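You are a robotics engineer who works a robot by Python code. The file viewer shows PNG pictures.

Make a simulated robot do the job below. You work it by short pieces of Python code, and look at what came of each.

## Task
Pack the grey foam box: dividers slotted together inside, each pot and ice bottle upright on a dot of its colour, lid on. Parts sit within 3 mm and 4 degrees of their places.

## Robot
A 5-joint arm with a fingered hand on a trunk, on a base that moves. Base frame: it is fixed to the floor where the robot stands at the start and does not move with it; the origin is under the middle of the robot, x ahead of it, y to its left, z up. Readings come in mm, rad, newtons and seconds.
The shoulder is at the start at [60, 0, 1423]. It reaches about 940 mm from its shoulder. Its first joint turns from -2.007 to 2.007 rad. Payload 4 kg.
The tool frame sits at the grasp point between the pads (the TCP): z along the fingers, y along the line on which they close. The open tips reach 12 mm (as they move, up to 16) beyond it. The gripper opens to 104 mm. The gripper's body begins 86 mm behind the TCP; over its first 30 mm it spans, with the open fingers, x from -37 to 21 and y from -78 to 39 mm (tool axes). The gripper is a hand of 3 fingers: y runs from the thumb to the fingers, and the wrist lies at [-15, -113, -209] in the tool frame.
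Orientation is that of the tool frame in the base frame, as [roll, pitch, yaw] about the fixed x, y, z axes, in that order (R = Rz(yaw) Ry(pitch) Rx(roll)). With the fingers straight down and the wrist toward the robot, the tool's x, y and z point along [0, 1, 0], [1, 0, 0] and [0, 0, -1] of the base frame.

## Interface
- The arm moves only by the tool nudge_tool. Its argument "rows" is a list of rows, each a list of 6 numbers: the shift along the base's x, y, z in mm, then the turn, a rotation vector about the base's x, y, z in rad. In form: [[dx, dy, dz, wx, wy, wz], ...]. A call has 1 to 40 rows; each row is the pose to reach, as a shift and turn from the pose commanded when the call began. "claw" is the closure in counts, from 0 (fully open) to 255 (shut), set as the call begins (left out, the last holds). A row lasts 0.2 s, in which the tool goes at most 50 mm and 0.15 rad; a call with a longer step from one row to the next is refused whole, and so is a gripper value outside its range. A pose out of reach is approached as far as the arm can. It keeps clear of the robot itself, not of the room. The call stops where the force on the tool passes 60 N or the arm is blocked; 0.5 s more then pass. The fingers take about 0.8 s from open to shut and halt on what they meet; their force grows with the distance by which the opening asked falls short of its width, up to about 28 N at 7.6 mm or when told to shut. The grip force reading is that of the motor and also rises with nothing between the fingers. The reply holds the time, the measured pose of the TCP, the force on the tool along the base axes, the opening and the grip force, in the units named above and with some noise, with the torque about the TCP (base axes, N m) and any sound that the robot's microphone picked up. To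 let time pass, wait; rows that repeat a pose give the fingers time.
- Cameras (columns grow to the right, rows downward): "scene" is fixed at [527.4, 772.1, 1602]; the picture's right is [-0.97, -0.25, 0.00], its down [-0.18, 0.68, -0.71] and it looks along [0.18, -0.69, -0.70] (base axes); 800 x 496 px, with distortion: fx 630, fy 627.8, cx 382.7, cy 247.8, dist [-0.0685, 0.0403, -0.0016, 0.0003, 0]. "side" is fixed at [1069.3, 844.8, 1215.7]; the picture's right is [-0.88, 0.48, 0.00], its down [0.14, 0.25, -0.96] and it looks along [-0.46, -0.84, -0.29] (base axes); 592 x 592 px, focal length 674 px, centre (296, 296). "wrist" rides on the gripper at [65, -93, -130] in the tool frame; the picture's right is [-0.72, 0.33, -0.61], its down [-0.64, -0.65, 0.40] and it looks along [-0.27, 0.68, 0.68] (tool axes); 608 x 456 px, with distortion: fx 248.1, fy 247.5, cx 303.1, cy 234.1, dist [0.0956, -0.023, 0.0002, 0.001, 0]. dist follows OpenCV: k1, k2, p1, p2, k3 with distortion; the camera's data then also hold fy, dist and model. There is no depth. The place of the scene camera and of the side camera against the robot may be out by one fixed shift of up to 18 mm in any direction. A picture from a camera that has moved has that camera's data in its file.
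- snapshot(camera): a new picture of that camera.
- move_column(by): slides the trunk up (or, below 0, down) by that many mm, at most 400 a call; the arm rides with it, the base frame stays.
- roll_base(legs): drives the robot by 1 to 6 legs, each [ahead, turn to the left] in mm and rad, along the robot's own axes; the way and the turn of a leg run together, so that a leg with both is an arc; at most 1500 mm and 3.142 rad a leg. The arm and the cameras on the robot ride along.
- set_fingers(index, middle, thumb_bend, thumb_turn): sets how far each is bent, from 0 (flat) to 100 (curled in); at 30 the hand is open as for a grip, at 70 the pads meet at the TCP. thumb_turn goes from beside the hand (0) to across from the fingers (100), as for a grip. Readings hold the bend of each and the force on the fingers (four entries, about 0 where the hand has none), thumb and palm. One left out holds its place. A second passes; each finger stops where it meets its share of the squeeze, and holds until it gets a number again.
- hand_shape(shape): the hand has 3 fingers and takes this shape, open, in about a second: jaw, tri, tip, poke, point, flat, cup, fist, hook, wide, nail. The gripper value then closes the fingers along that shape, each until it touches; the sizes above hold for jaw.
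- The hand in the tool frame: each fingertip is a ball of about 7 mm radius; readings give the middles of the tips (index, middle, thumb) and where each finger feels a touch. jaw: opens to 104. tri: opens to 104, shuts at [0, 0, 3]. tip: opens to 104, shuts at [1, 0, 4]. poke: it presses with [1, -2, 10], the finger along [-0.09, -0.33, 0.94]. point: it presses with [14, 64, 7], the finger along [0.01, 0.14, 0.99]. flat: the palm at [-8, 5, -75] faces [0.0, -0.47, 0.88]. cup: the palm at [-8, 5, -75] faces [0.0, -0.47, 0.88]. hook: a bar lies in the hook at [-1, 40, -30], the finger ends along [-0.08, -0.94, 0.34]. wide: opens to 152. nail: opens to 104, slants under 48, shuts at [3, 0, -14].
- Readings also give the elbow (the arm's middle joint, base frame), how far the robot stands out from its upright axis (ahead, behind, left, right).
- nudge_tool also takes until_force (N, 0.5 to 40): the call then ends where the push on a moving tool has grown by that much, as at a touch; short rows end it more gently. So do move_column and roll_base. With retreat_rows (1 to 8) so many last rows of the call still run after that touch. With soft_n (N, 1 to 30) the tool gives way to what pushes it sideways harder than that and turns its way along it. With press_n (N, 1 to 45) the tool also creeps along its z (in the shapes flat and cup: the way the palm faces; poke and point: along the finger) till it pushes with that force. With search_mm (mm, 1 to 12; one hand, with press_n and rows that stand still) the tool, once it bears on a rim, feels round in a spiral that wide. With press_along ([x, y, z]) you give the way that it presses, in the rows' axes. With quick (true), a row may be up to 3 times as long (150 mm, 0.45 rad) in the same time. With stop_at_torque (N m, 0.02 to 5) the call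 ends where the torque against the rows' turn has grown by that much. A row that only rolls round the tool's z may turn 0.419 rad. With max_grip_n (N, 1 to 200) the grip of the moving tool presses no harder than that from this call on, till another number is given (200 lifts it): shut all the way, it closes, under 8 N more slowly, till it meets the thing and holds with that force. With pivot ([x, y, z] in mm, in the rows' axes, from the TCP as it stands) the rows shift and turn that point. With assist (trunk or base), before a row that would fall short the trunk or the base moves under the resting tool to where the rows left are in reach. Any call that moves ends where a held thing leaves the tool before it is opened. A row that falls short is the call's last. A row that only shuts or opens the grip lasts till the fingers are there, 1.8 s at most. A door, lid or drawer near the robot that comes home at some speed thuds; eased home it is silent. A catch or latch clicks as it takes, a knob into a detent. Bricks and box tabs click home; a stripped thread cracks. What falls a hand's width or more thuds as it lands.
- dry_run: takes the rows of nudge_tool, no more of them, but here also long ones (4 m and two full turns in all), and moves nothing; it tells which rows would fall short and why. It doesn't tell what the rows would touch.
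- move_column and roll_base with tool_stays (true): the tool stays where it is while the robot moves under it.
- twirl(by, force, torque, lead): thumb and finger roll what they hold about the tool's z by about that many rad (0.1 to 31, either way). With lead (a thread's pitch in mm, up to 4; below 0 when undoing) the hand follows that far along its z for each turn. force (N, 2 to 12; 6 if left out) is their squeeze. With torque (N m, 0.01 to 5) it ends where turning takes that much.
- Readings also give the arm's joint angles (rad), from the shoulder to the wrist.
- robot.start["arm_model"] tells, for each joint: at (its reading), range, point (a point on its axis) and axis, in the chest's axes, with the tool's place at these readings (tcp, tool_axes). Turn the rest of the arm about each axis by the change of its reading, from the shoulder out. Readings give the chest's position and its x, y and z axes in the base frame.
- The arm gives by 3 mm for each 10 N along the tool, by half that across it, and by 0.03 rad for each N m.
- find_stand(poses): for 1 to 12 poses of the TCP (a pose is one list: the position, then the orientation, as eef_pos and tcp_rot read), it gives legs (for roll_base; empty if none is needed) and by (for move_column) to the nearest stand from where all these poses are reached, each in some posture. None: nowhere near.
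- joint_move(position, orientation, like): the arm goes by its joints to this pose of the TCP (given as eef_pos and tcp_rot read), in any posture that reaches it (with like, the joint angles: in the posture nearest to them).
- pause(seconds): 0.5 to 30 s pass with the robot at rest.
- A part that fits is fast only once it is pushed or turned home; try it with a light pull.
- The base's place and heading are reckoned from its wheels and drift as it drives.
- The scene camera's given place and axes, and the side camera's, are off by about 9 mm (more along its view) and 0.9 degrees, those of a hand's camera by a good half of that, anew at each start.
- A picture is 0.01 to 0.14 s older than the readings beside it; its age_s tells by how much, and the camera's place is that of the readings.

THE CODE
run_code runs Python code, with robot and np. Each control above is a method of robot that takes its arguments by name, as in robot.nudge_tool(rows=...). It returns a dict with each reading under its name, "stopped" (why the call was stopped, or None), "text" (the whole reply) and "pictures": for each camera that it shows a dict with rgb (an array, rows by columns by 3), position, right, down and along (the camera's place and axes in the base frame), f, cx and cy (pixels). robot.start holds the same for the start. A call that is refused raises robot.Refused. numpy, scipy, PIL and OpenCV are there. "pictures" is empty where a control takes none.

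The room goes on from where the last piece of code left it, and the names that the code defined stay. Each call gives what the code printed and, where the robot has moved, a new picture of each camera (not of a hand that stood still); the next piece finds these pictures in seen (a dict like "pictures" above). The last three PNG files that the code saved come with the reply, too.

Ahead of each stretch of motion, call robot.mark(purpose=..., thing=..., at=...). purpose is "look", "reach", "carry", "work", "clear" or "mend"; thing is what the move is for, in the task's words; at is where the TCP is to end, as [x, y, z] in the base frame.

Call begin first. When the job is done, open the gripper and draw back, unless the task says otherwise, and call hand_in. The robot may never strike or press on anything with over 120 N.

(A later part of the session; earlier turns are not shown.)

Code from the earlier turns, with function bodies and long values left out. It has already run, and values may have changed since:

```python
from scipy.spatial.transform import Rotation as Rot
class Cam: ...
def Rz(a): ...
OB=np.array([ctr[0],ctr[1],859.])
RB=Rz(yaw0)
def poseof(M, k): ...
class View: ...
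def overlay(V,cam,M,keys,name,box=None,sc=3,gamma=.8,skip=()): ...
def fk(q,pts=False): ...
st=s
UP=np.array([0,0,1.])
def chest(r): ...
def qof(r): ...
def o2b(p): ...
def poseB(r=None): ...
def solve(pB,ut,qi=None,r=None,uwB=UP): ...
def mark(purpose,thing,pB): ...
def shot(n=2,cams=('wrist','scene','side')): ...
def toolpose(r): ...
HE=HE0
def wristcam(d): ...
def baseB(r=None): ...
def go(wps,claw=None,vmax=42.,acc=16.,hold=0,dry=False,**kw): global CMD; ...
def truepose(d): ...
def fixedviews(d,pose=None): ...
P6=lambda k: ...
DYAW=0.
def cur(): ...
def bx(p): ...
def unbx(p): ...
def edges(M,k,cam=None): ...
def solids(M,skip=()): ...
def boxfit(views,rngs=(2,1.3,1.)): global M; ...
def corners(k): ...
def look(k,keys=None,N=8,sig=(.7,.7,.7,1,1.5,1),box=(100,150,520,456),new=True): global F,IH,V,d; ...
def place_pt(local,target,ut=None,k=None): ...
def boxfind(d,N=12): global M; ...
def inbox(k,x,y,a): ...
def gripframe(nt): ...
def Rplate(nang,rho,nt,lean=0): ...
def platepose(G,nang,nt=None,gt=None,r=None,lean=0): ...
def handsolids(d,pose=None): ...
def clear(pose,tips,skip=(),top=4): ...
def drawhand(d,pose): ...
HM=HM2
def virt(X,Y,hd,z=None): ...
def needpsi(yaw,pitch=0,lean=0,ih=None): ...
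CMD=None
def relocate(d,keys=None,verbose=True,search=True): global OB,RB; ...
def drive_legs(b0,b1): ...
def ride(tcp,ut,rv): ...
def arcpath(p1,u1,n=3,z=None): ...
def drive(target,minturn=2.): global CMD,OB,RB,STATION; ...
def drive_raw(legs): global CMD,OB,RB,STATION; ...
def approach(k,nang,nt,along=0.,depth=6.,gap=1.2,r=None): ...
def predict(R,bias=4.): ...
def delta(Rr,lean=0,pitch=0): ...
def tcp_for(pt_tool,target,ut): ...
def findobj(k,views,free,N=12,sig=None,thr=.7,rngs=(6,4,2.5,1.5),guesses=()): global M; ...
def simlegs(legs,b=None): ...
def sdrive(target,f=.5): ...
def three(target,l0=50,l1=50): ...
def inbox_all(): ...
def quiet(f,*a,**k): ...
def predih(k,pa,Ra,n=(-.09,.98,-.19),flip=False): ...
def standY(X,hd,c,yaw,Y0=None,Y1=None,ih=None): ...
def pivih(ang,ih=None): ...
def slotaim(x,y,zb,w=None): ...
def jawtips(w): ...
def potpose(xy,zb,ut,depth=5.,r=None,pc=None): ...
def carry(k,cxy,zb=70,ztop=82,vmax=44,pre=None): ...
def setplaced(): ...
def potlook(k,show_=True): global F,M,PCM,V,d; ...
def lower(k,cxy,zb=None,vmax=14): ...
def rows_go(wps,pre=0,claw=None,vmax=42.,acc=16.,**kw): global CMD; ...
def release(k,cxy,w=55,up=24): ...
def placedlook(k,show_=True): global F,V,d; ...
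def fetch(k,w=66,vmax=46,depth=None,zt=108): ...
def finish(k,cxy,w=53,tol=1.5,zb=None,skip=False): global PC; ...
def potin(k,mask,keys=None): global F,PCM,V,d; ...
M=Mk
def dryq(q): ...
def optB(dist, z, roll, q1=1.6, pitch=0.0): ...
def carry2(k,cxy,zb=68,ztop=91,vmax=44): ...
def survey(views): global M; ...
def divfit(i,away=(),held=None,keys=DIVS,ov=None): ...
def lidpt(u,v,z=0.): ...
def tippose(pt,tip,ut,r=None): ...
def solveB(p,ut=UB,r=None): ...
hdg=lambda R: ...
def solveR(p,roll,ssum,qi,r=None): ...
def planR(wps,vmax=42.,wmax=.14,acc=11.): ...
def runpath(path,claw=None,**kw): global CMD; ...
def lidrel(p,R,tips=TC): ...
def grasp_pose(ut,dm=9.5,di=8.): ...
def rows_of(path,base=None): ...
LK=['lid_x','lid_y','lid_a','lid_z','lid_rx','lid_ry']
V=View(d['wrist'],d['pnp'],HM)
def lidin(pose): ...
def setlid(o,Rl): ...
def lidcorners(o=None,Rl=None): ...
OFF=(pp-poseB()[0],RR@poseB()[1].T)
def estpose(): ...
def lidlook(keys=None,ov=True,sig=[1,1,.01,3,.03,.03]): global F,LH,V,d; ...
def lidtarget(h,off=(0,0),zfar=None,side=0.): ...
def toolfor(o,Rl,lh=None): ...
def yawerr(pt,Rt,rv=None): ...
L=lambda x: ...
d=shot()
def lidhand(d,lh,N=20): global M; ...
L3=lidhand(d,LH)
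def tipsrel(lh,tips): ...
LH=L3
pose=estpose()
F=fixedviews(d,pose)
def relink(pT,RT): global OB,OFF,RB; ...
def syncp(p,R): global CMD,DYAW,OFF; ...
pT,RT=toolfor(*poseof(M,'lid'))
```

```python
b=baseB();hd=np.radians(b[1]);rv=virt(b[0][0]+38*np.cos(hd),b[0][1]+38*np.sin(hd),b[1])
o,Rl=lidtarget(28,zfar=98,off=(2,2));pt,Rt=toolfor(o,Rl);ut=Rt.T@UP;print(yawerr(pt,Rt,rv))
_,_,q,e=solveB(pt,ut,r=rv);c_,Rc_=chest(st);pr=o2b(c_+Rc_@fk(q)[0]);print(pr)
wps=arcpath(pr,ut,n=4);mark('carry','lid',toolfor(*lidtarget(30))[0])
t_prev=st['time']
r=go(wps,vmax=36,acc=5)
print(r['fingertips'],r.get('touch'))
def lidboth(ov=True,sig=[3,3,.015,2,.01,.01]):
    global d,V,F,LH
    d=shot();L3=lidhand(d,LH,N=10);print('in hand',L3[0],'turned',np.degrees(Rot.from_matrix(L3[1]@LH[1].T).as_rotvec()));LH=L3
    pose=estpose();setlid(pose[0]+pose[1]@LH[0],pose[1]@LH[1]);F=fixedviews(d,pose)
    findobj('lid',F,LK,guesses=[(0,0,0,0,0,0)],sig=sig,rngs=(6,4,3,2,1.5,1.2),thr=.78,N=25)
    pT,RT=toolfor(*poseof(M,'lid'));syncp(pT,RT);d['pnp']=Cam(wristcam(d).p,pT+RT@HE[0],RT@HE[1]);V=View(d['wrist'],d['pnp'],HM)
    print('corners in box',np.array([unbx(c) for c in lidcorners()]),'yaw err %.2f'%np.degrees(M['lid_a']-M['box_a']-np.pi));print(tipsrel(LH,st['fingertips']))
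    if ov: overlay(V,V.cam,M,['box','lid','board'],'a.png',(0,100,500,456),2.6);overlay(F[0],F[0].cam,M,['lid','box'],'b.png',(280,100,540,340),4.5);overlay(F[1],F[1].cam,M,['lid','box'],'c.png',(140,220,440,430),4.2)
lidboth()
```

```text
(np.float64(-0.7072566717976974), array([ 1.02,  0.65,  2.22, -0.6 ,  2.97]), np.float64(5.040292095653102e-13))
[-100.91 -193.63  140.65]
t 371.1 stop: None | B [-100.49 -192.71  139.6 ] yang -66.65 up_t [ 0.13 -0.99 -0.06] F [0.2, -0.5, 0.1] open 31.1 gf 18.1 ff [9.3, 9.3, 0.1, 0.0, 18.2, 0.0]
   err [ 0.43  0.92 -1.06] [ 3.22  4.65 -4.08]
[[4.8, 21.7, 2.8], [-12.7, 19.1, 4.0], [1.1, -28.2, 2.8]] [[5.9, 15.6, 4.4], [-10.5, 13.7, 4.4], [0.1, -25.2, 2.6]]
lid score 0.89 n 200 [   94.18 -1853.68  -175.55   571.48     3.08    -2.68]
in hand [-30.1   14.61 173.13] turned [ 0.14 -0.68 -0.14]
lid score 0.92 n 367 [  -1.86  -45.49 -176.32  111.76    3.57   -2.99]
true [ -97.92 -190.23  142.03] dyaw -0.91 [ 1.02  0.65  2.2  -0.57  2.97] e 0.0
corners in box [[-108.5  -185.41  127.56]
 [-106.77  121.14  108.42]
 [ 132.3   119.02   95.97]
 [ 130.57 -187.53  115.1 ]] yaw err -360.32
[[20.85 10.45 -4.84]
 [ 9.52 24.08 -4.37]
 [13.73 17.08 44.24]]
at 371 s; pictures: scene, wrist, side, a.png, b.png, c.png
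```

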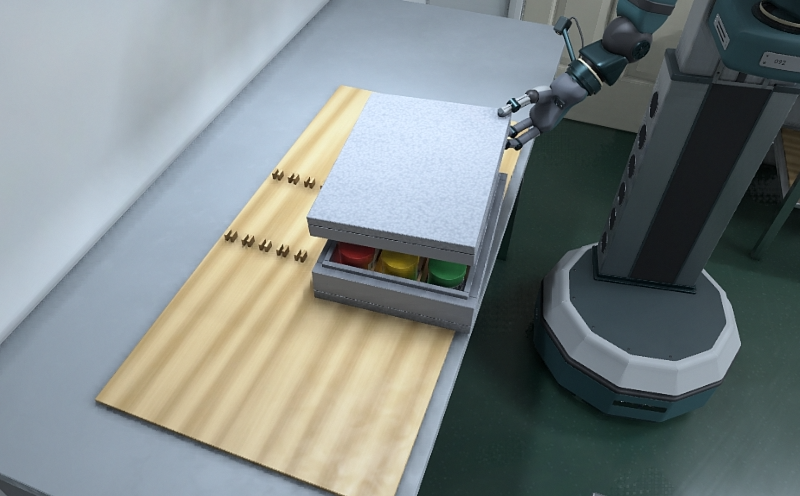

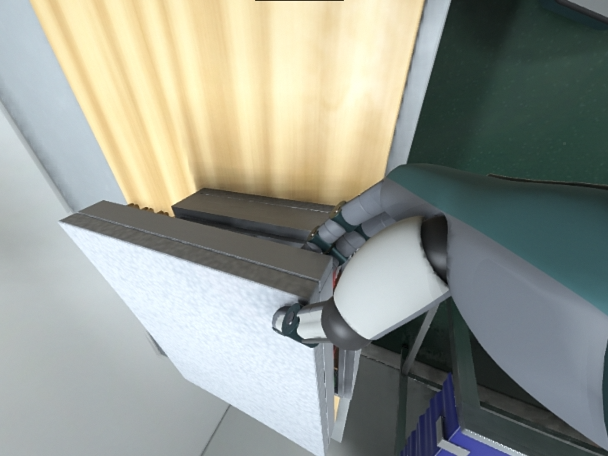

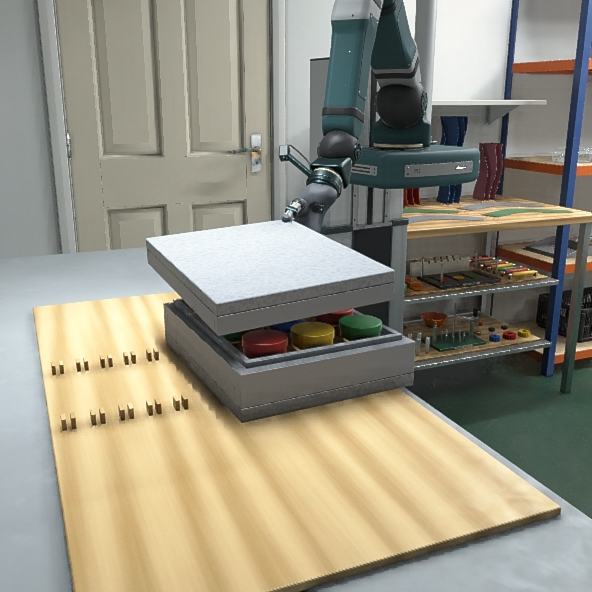

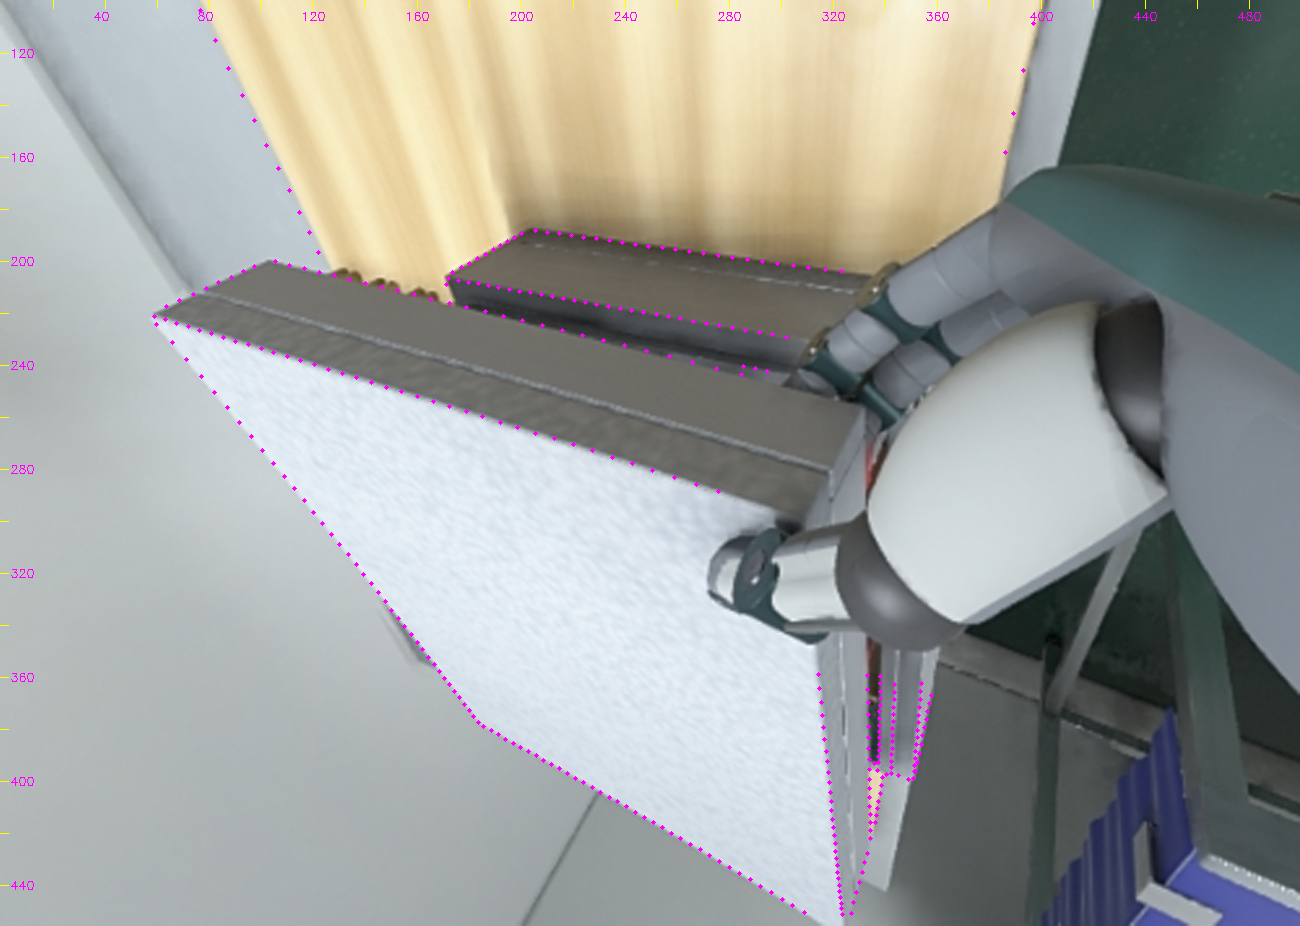

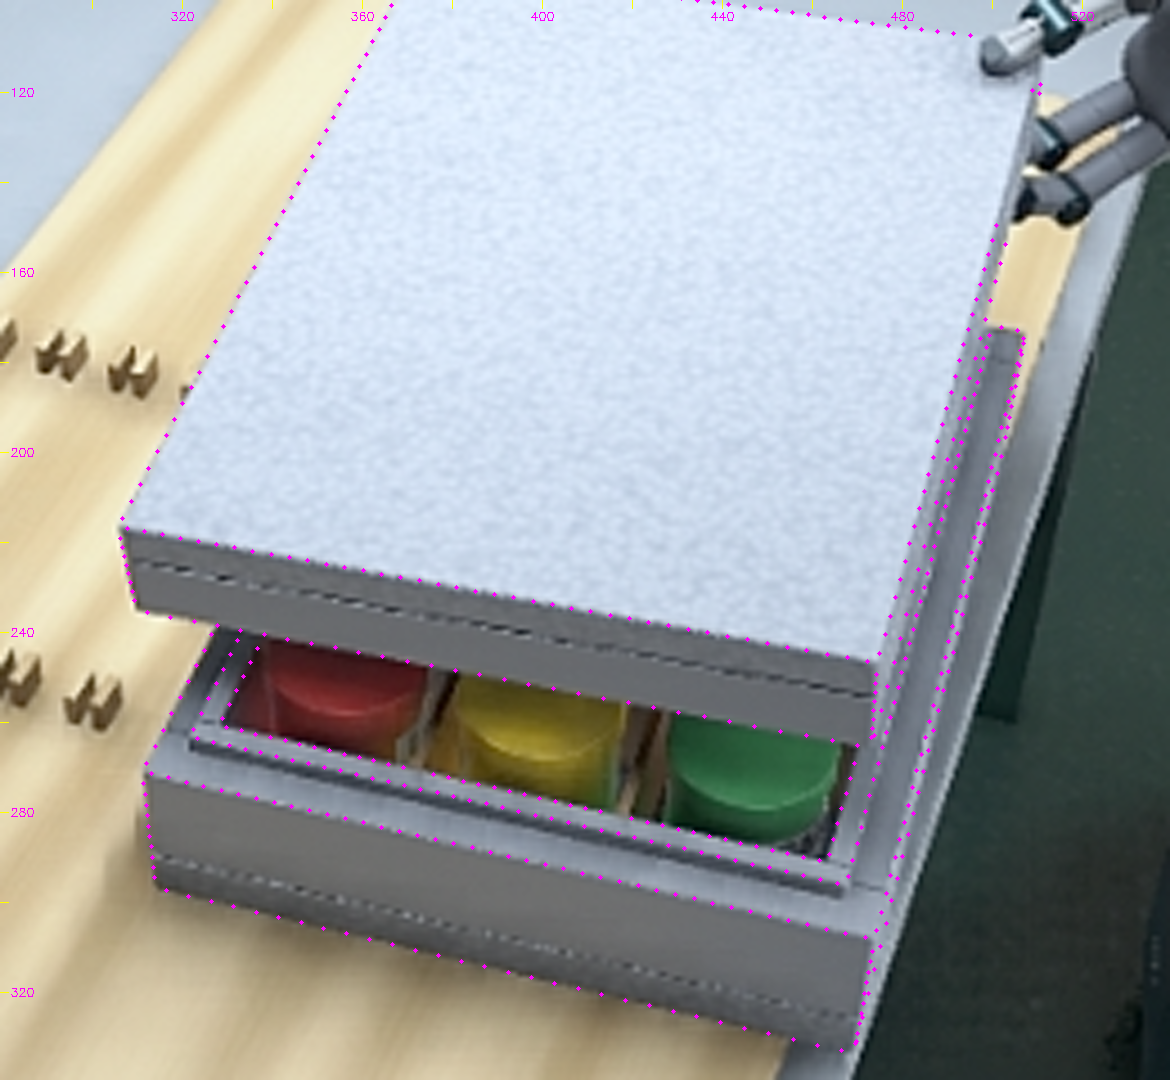

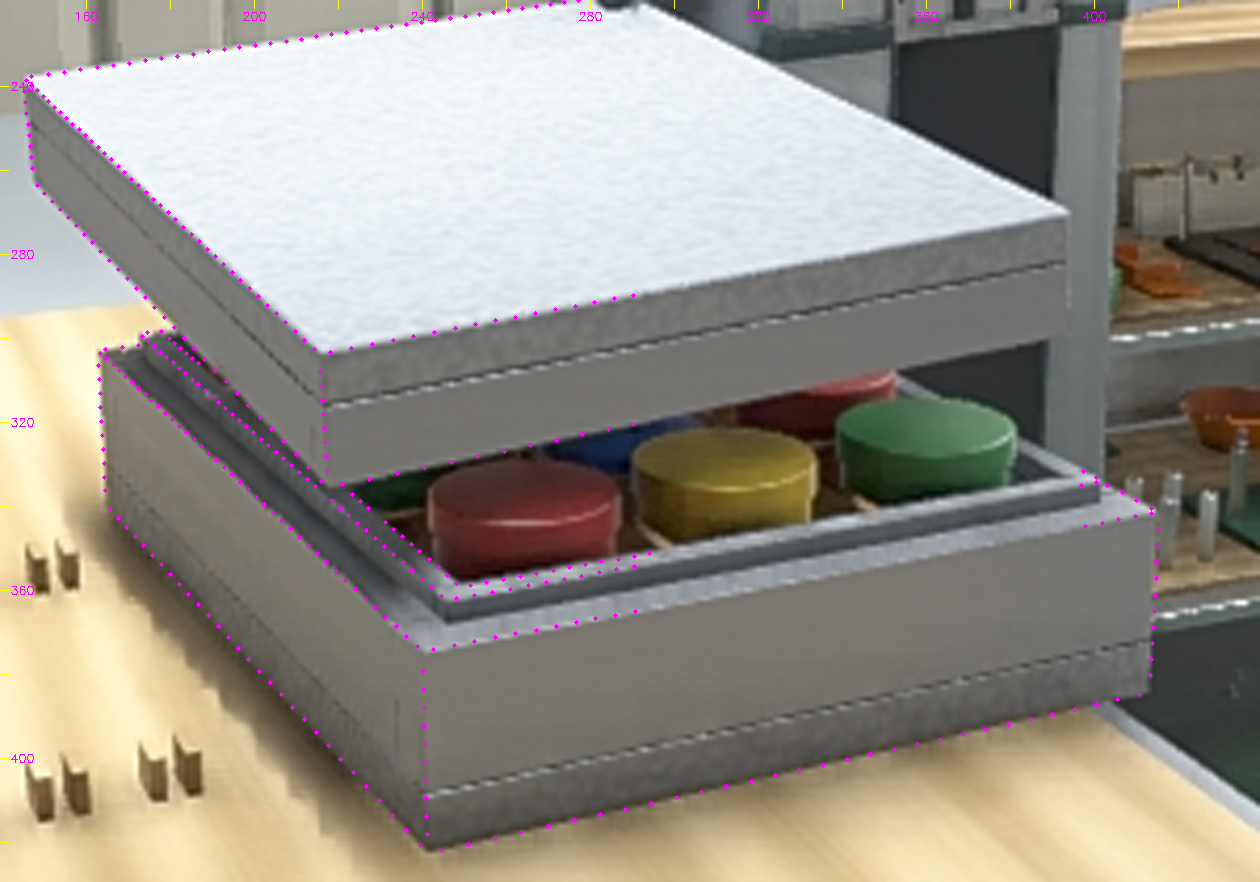

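```python
relink(*truepose(d));syncp(*truepose(d))
b=baseB();hd=np.radians(b[1]);o,Rl=lidtarget(30,off=(3,3));pt,Rt=toolfor(o,Rl)
f=lambda s_:yawerr(pt,Rt,virt(b[0][0]+s_*np.cos(hd),b[0][1]+s_*np.sin(hd),b[1]))[0]
e0,e1=f(30),f(50);s_=30+20*(-.45-e0)/(e1-e0);print(e0,e1,s_)
assert 25<s_<60
r=drive_raw([[s_,0.]]);print(r['stopped'],r['fingertips'])
lidboth()
o,Rl=lidtarget(30,off=(3,3));pt,Rt=toolfor(o,Rl);relink(*truepose(d));syncp(*truepose(d));print(yawerr(pt,Rt))
```

```text
relink [-0.51  0.27 -0.41] (array([-520.61, -624.  ,  349.09]), np.float64(99.95191562004574))
true [ -97.92 -190.23  142.03] dyaw -0.50 [ 1.02  0.65  2.21 -0.58  2.97] e 0.0
0.3956907508264573 -1.3230337185909506 39.84091127896863
legs [(40, np.float64(0.0))]
t 372.2 stop: None | B [-104.91 -150.33  142.19] yang -66.92 up_t [ 0.13 -0.99 -0.06] F [0.9, 0.1, -0.3] open 31.4 gf 18.8 ff [9.8, 10.1, 0.0, 0.0, 19.5, 0.0]
odo base [-528.63 -582.46] 99.92321202846824 expected -527.4967611957171 -584.7557143590234 99.95191562004574
None [[5.9, 19.8, 4.0], [-12.1, 19.0, 3.6], [-0.6, -29.7, 2.9]]
lid score 0.88 n 207 [   95.74 -1855.06  -175.92   569.82     4.62    -1.74]
in hand [-29.45  16.13 173.08] turned [-0.32 -0.02 -1.59]
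lid score 0.92 n 376 [  -8.11   -5.72 -176.42  110.66    4.98   -2.08]
true [-104.99 -149.58  142.33] dyaw -0.72 [ 1.01  0.65  2.21 -0.58  2.97] e 0.0
corners in box [[-112.28 -144.84  128.32]
 [-110.06  161.15  101.66]
 [ 129.17  158.67   93.01]
 [ 126.96 -147.33  119.67]] yaw err -360.41
[[21.81 11.25 -3.32]
 [ 9.12 24.01 -4.21]
 [12.74 17.94 45.33]]
relink [-0.38  0.31 -0.13] (array([-529.48, -580.96,  348.28]), np.float64(99.82137240313496))
true [-104.99 -149.58  142.33] dyaw -0.34 [ 1.02  0.64  2.21 -0.58  2.97] e 0.0
(np.float64(-1.6722182877378027), array([ 1.02,  0.76,  2.2 , -0.69,  3.  ]), np.float64(1.0435078936172402))
at 372 s; pictures: scene, wrist, side, a.png, b.png, c.png
```

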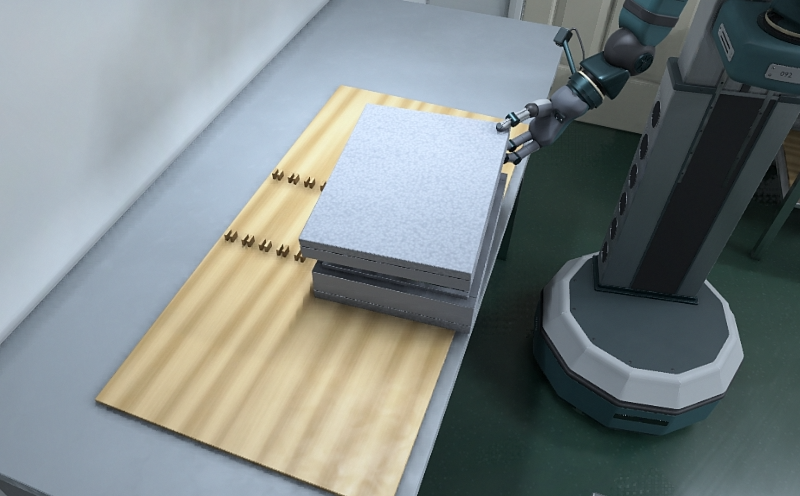

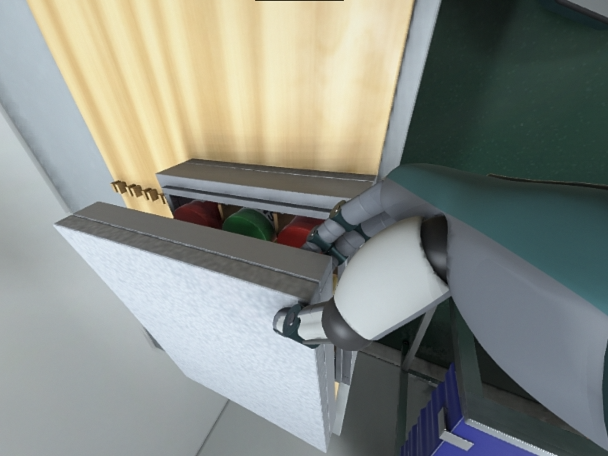

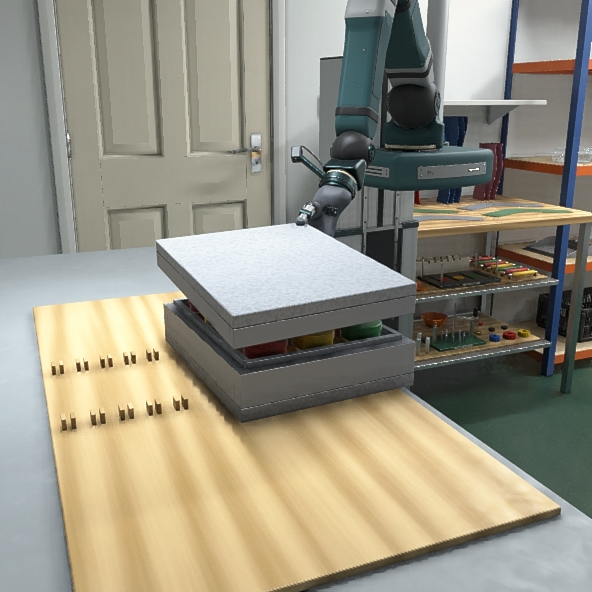

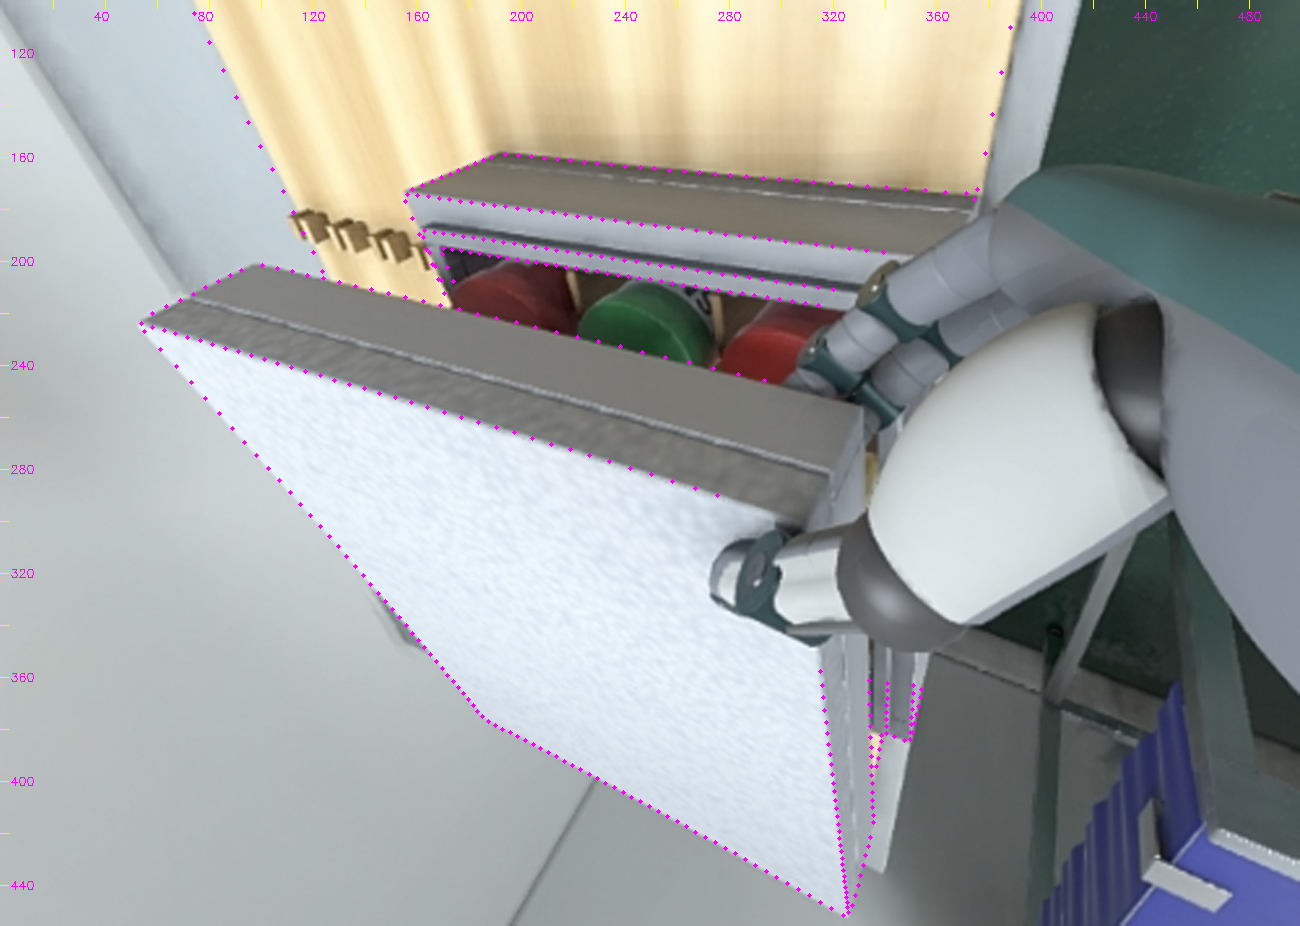

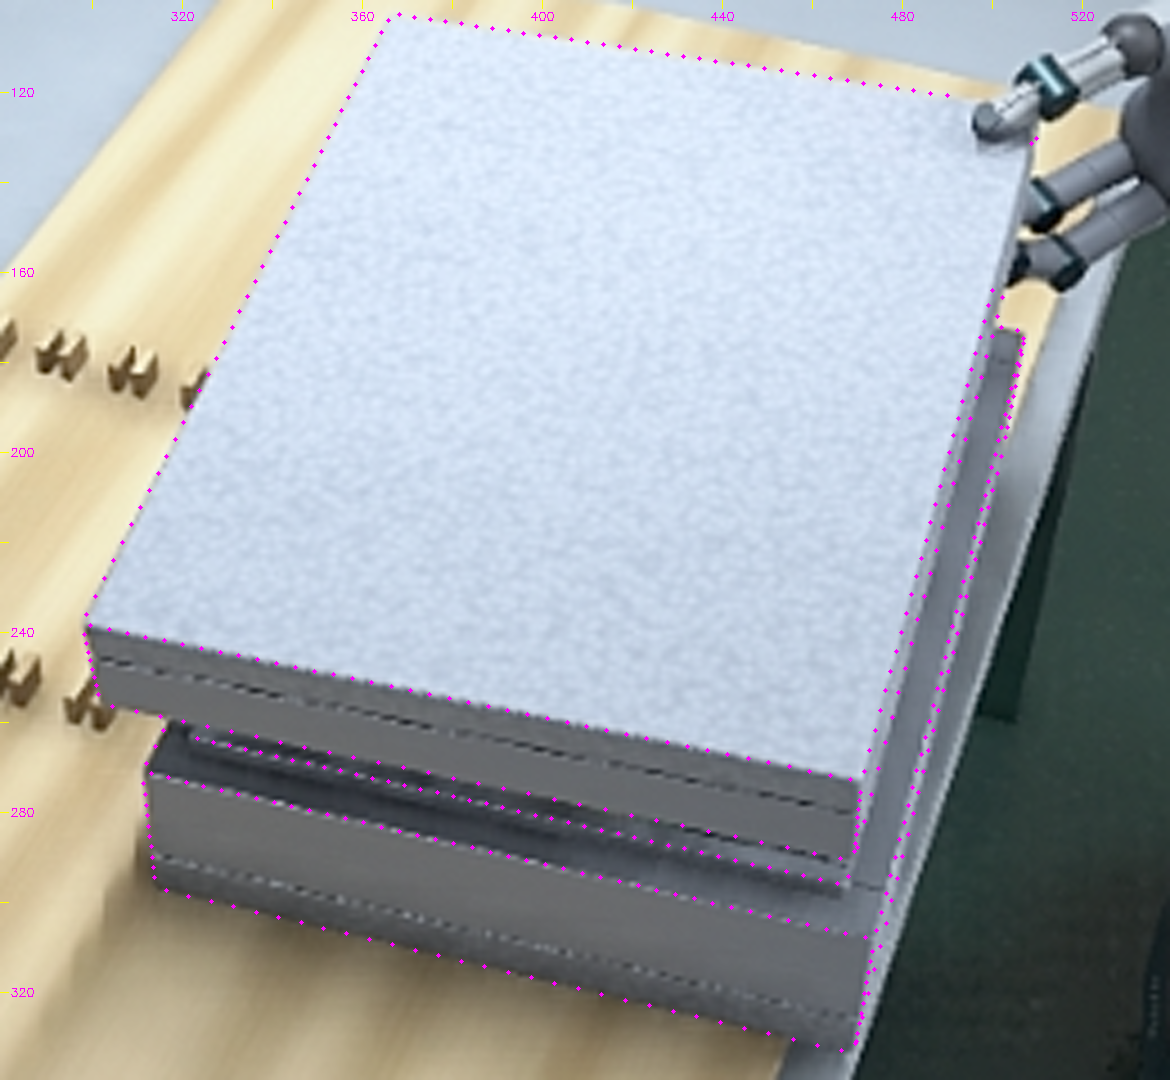

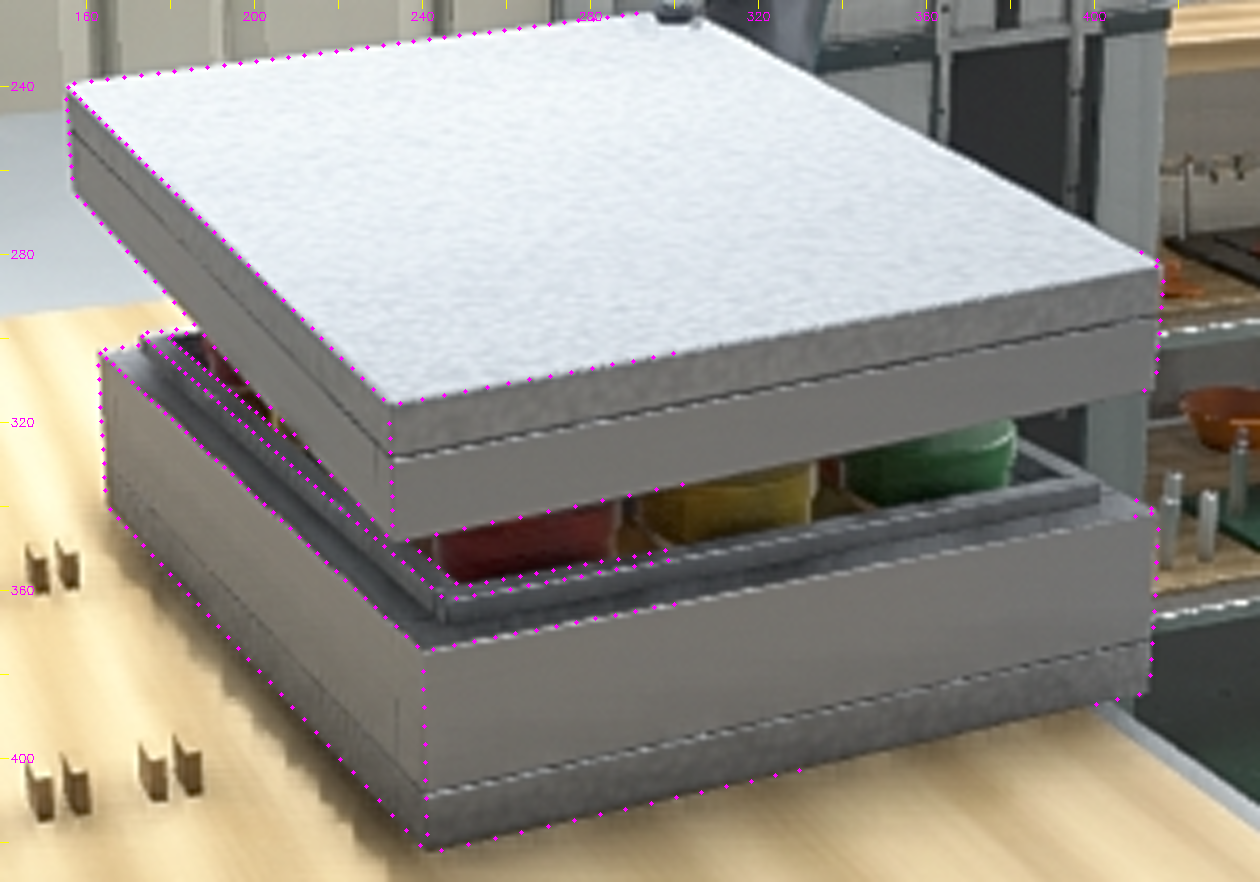

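```python
def lidgoal(h,off,zfar,yaw=-.1,verbose=True):
    sd=-1.
    for i in range(4):
        o,Rl=lidtarget(h,off=off,zfar=zfar,side=np.radians(sd));pt,Rt=toolfor(o,Rl);ye,q,e=yawerr(pt,Rt);sd+=(ye-yaw)/.68
    if verbose: print('side %.2f'%sd,q,'e %.1f'%e,'z',lidcorners(o,Rl)[:,2],clear((pt,Rt),st['fingertips'],skip=('lid',),top=2))
    return pt,Rt.T@UP
lidgoal(31,(3,3),59)
pt,ut=lidgoal(31,(3.5,3.5),71);p,R=cur();print(p,pt)
mark('carry','lid',lidgoal(31,(0,0),59,verbose=False)[0])
r=go([(np.r_[pt[:2],p[2]-10],ut),(pt,ut)],vmax=9,acc=4,hold=1)
lidboth()
```

```text
side -2.51 [ 1.02  0.76  2.2  -0.7   2.95] e 0.0 z [90.   62.47 59.   86.53] [('box', (-2.2, 22)), ('R4', (12.5, 0))]
side -2.50 [ 1.02  0.73  2.21 -0.68  2.95] e 0.0 z [102.    74.51  71.    98.49] [('box', (5.8, 25)), ('R4', (18.1, 16))]
[-104.99 -149.58  142.33] [-108.34 -153.89  116.27]
t 373.7 stop: None | B [-108.35 -155.74  116.29] yang -60.94 up_t [ 0.15 -0.99 -0.05] F [0.3, -0.2, -1.1] open 31.1 gf 17.6 ff [9.4, 9.8, 0.0, 0.0, 18.5, 0.0]
   err [-0.01 -1.85  0.02] [ 4.57 -2.21 -3.35]
lid score 0.88 n 206 [   96.04 -1854.98  -175.79   571.35     4.71    -0.81]
in hand [-29.18  15.92 173.12] turned [ 0.04 -0.04  0.2 ]
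lid score 0.91 n 375 [ -11.79  -11.06 -175.95   87.38    4.95   -1.26]
true [-108.12 -155.61  117.42] dyaw -0.34 [ 1.02  0.72  2.22 -0.67  2.95] e 0.0
corners in box [[-115.14 -151.04  103.23]
 [-115.4   154.98   76.75]
 [ 123.95  154.72   71.53]
 [ 124.2  -151.29   98.01]] yaw err -359.95
[[22.17 11.08 -3.55]
 [ 8.84 24.24 -4.27]
 [12.57 18.64 46.29]]
at 374 s; pictures: scene, wrist, side, a.png, b.png, c.png
```

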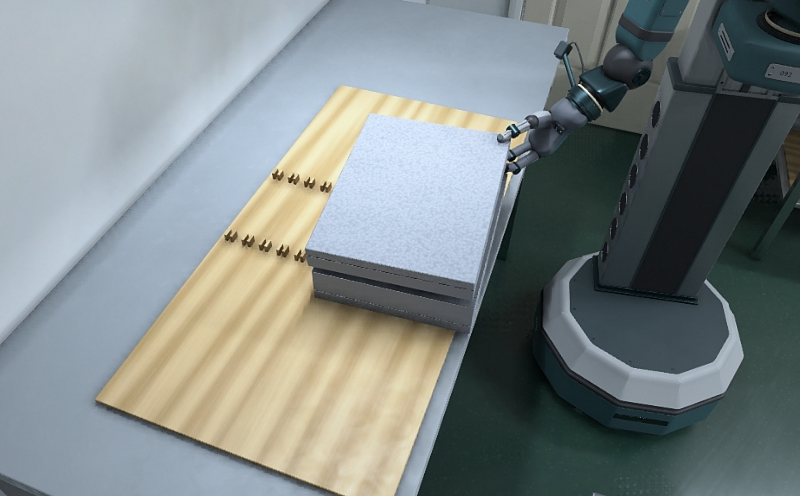

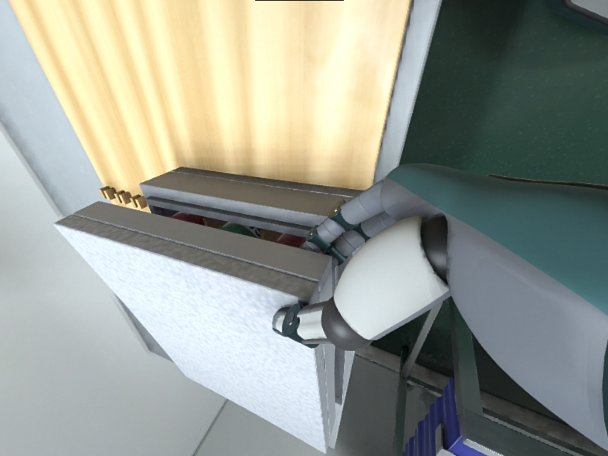

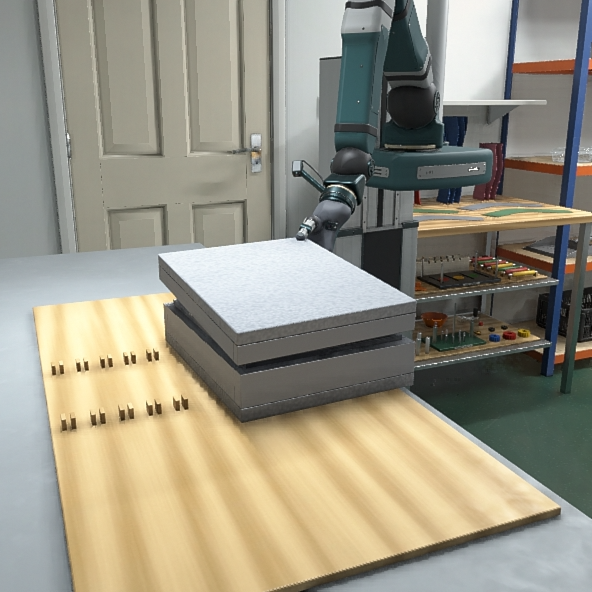

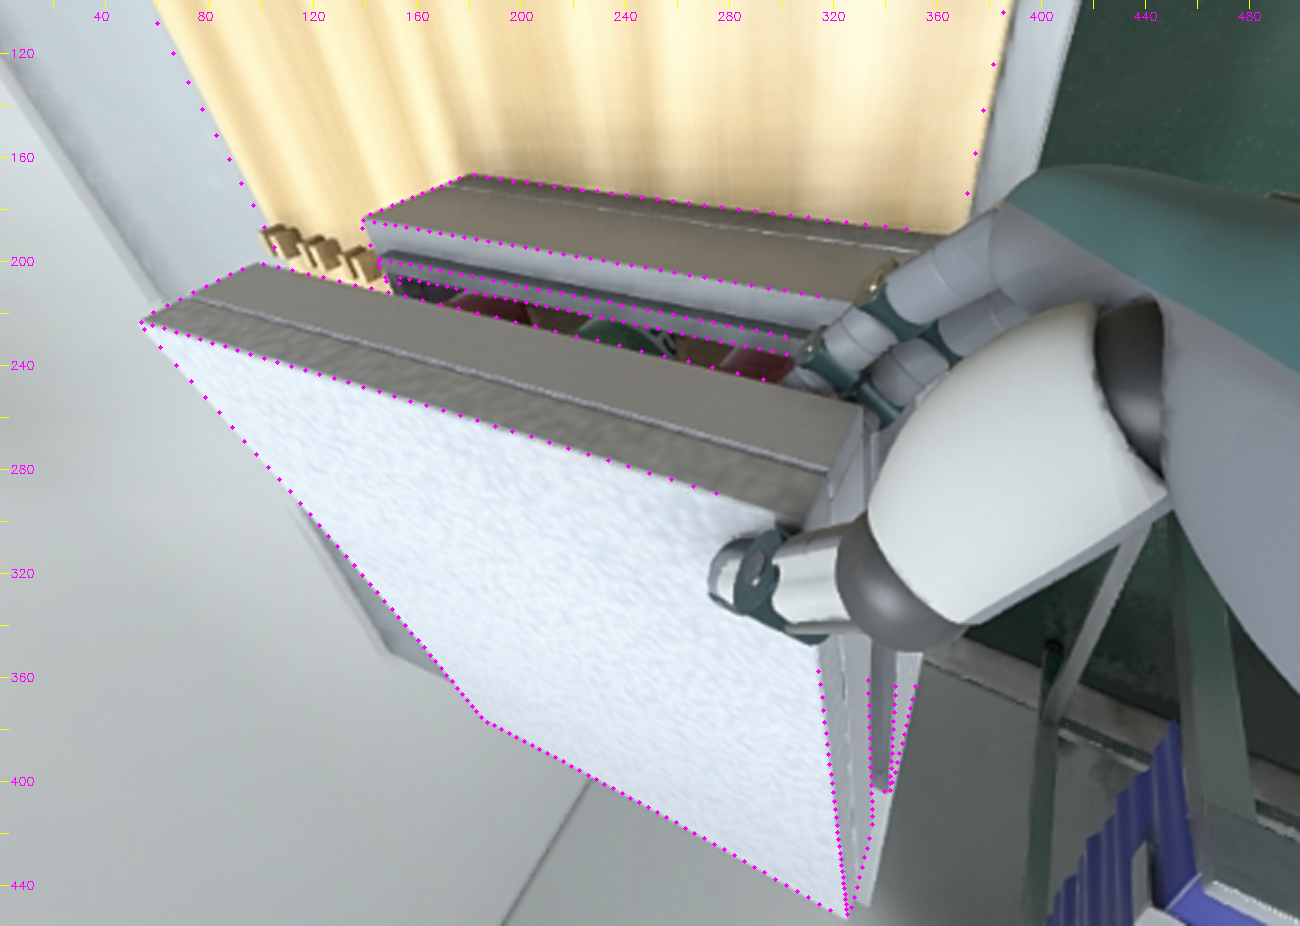

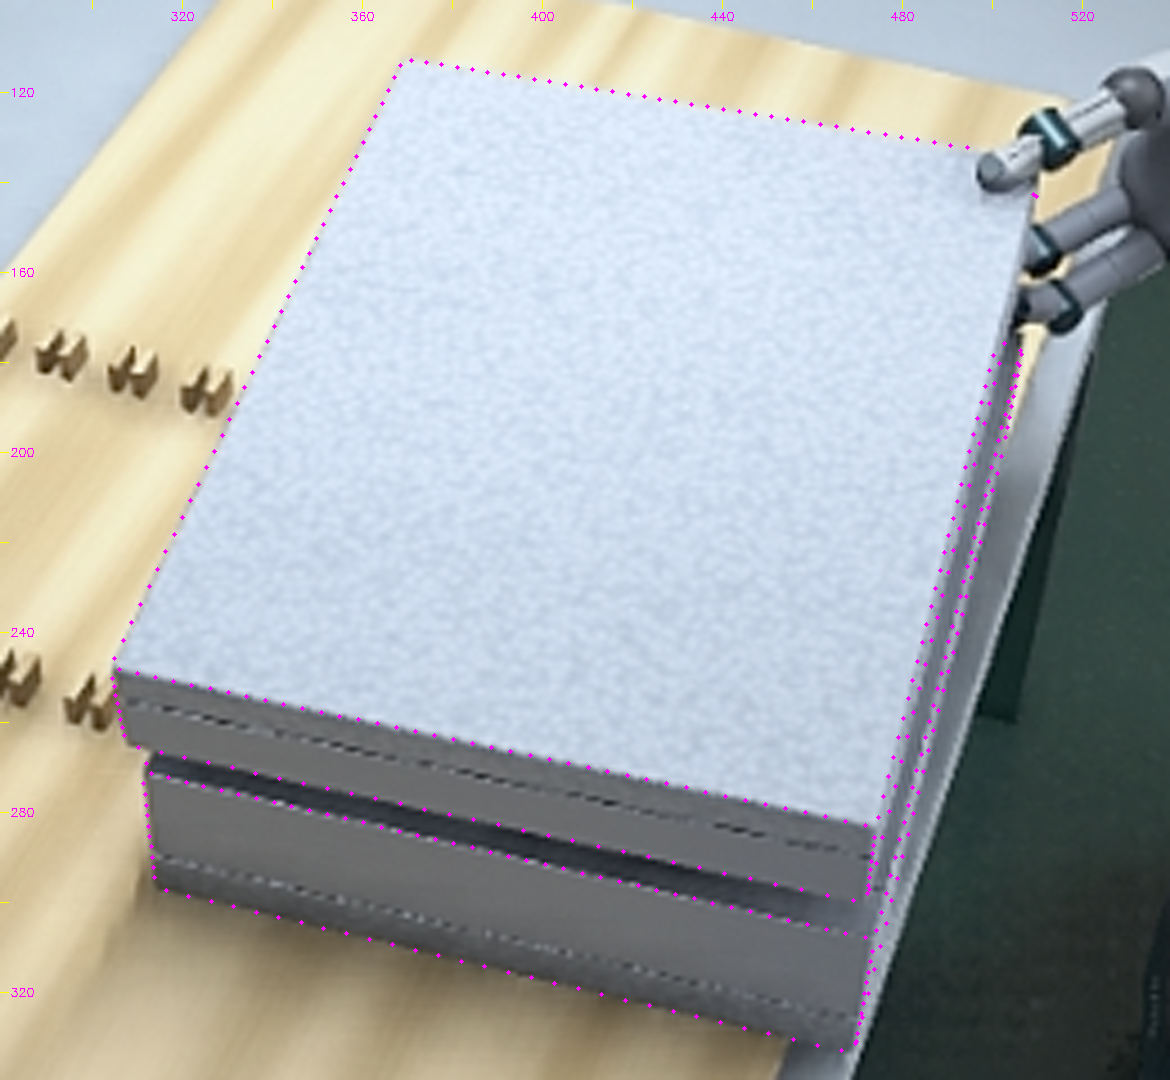

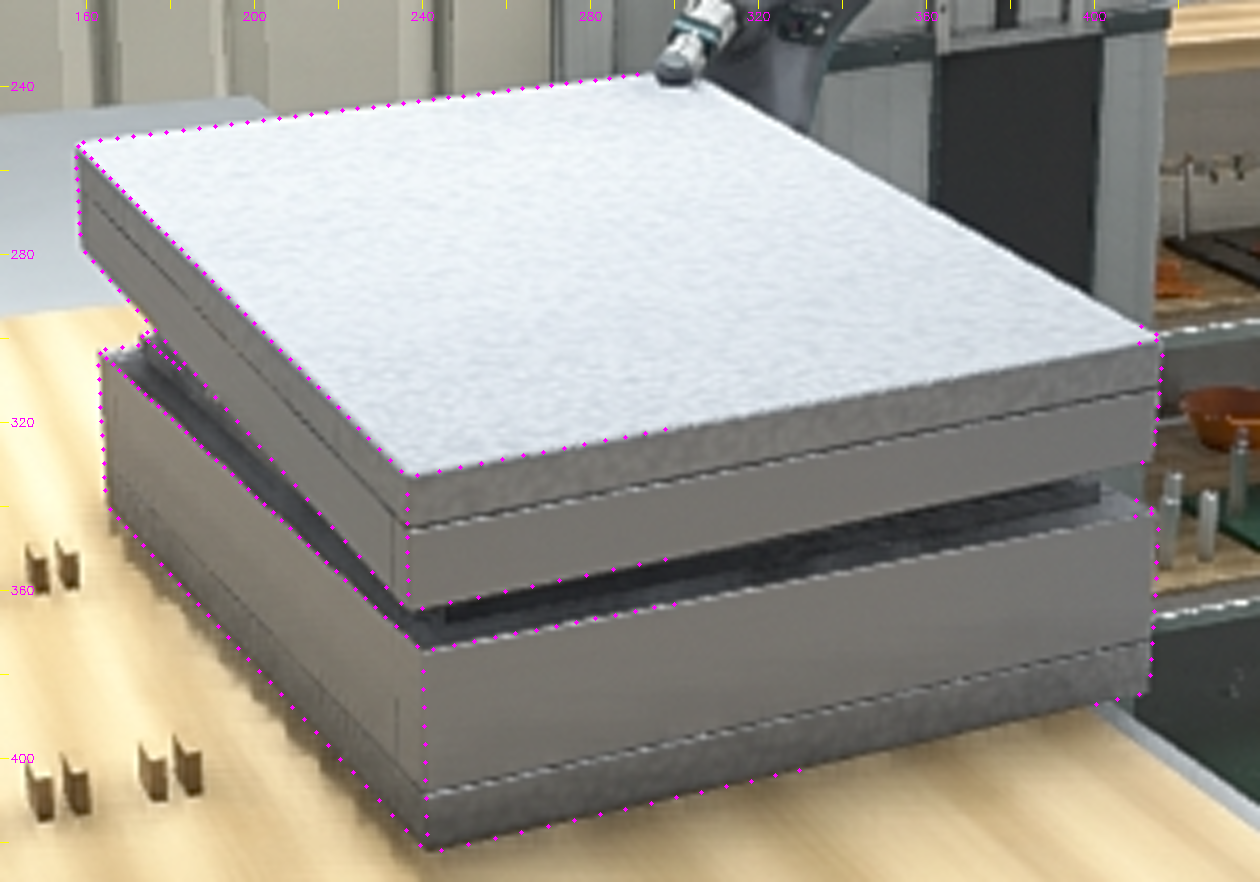

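```python
p,R=cur();far=unbx(lidcorners()[2]);dv=Rz(M['box_a'])@(np.array([M['lid_hx']+1.5,M['lid_hy']+1.6,61.])-far);print(dv,clear((p+dv,Rz(DYAW)@R),st['fingertips'],skip=('lid',),top=3))
r=go([(p+dv*[.8,1,.35],None),(p+dv,None)],vmax=4,acc=3,hold=1);print(r['text'][r['text'].find('force'):][:120],r.get('touch'))
lidboth()
```

```text
[ -2.77   0.26 -10.53] [('box', (1.2, 22)), ('R4', (15.2, 0)), ('board', (53.7, 25))]
t 375.0 stop: None | B [-111.99 -155.33  105.99] yang -59.60 up_t [ 0.15 -0.99 -0.05] F [-1.7, 0.8, 2.8] open 31.1 gf 18.2 ff [8.9, 14.1, 0.0, 0.1, 19.1, 0.1]
   err [-1.1   0.02 -0.9 ] [ 6.9  -9.36 -0.64]
force: [-1.7, 0.8, 2.8]
torque: [-0.09, 0.15, 0.01]
opening: 31.1
gripper_force: 18.2
shape: jaw
bend: [60.0, 62.0, 55.0 [[6.9, 15.3, 3.3], [-9.7, 13.8, 2.7], [1.5, -25.1, 3.1]]
lid score 0.90 n 201 [   95.01 -1854.42  -175.47   572.29     3.38    -2.22]
in hand [-29.32  15.48 172.88] turned [-0.27 -0.05  1.93]
lid score 0.89 n 376 [ -15.63  -10.29 -175.64   78.11    3.76   -2.48]
true [-111.   -155.36  107.21] dyaw -0.37 [ 1.02  0.75  2.21 -0.7   2.95] e 0.0
corners in box [[-117.99 -150.79   93.34]
 [-119.94  155.7    73.22]
 [ 119.24  156.54   62.88]
 [ 121.19 -149.95   83.  ]] yaw err -359.64
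[[22.44 11.13 -3.55]
 [ 9.11 23.38 -2.72]
 [12.74 18.33 45.48]]
at 375 s; pictures: scene, wrist, side, a.png, b.png, c.png
```

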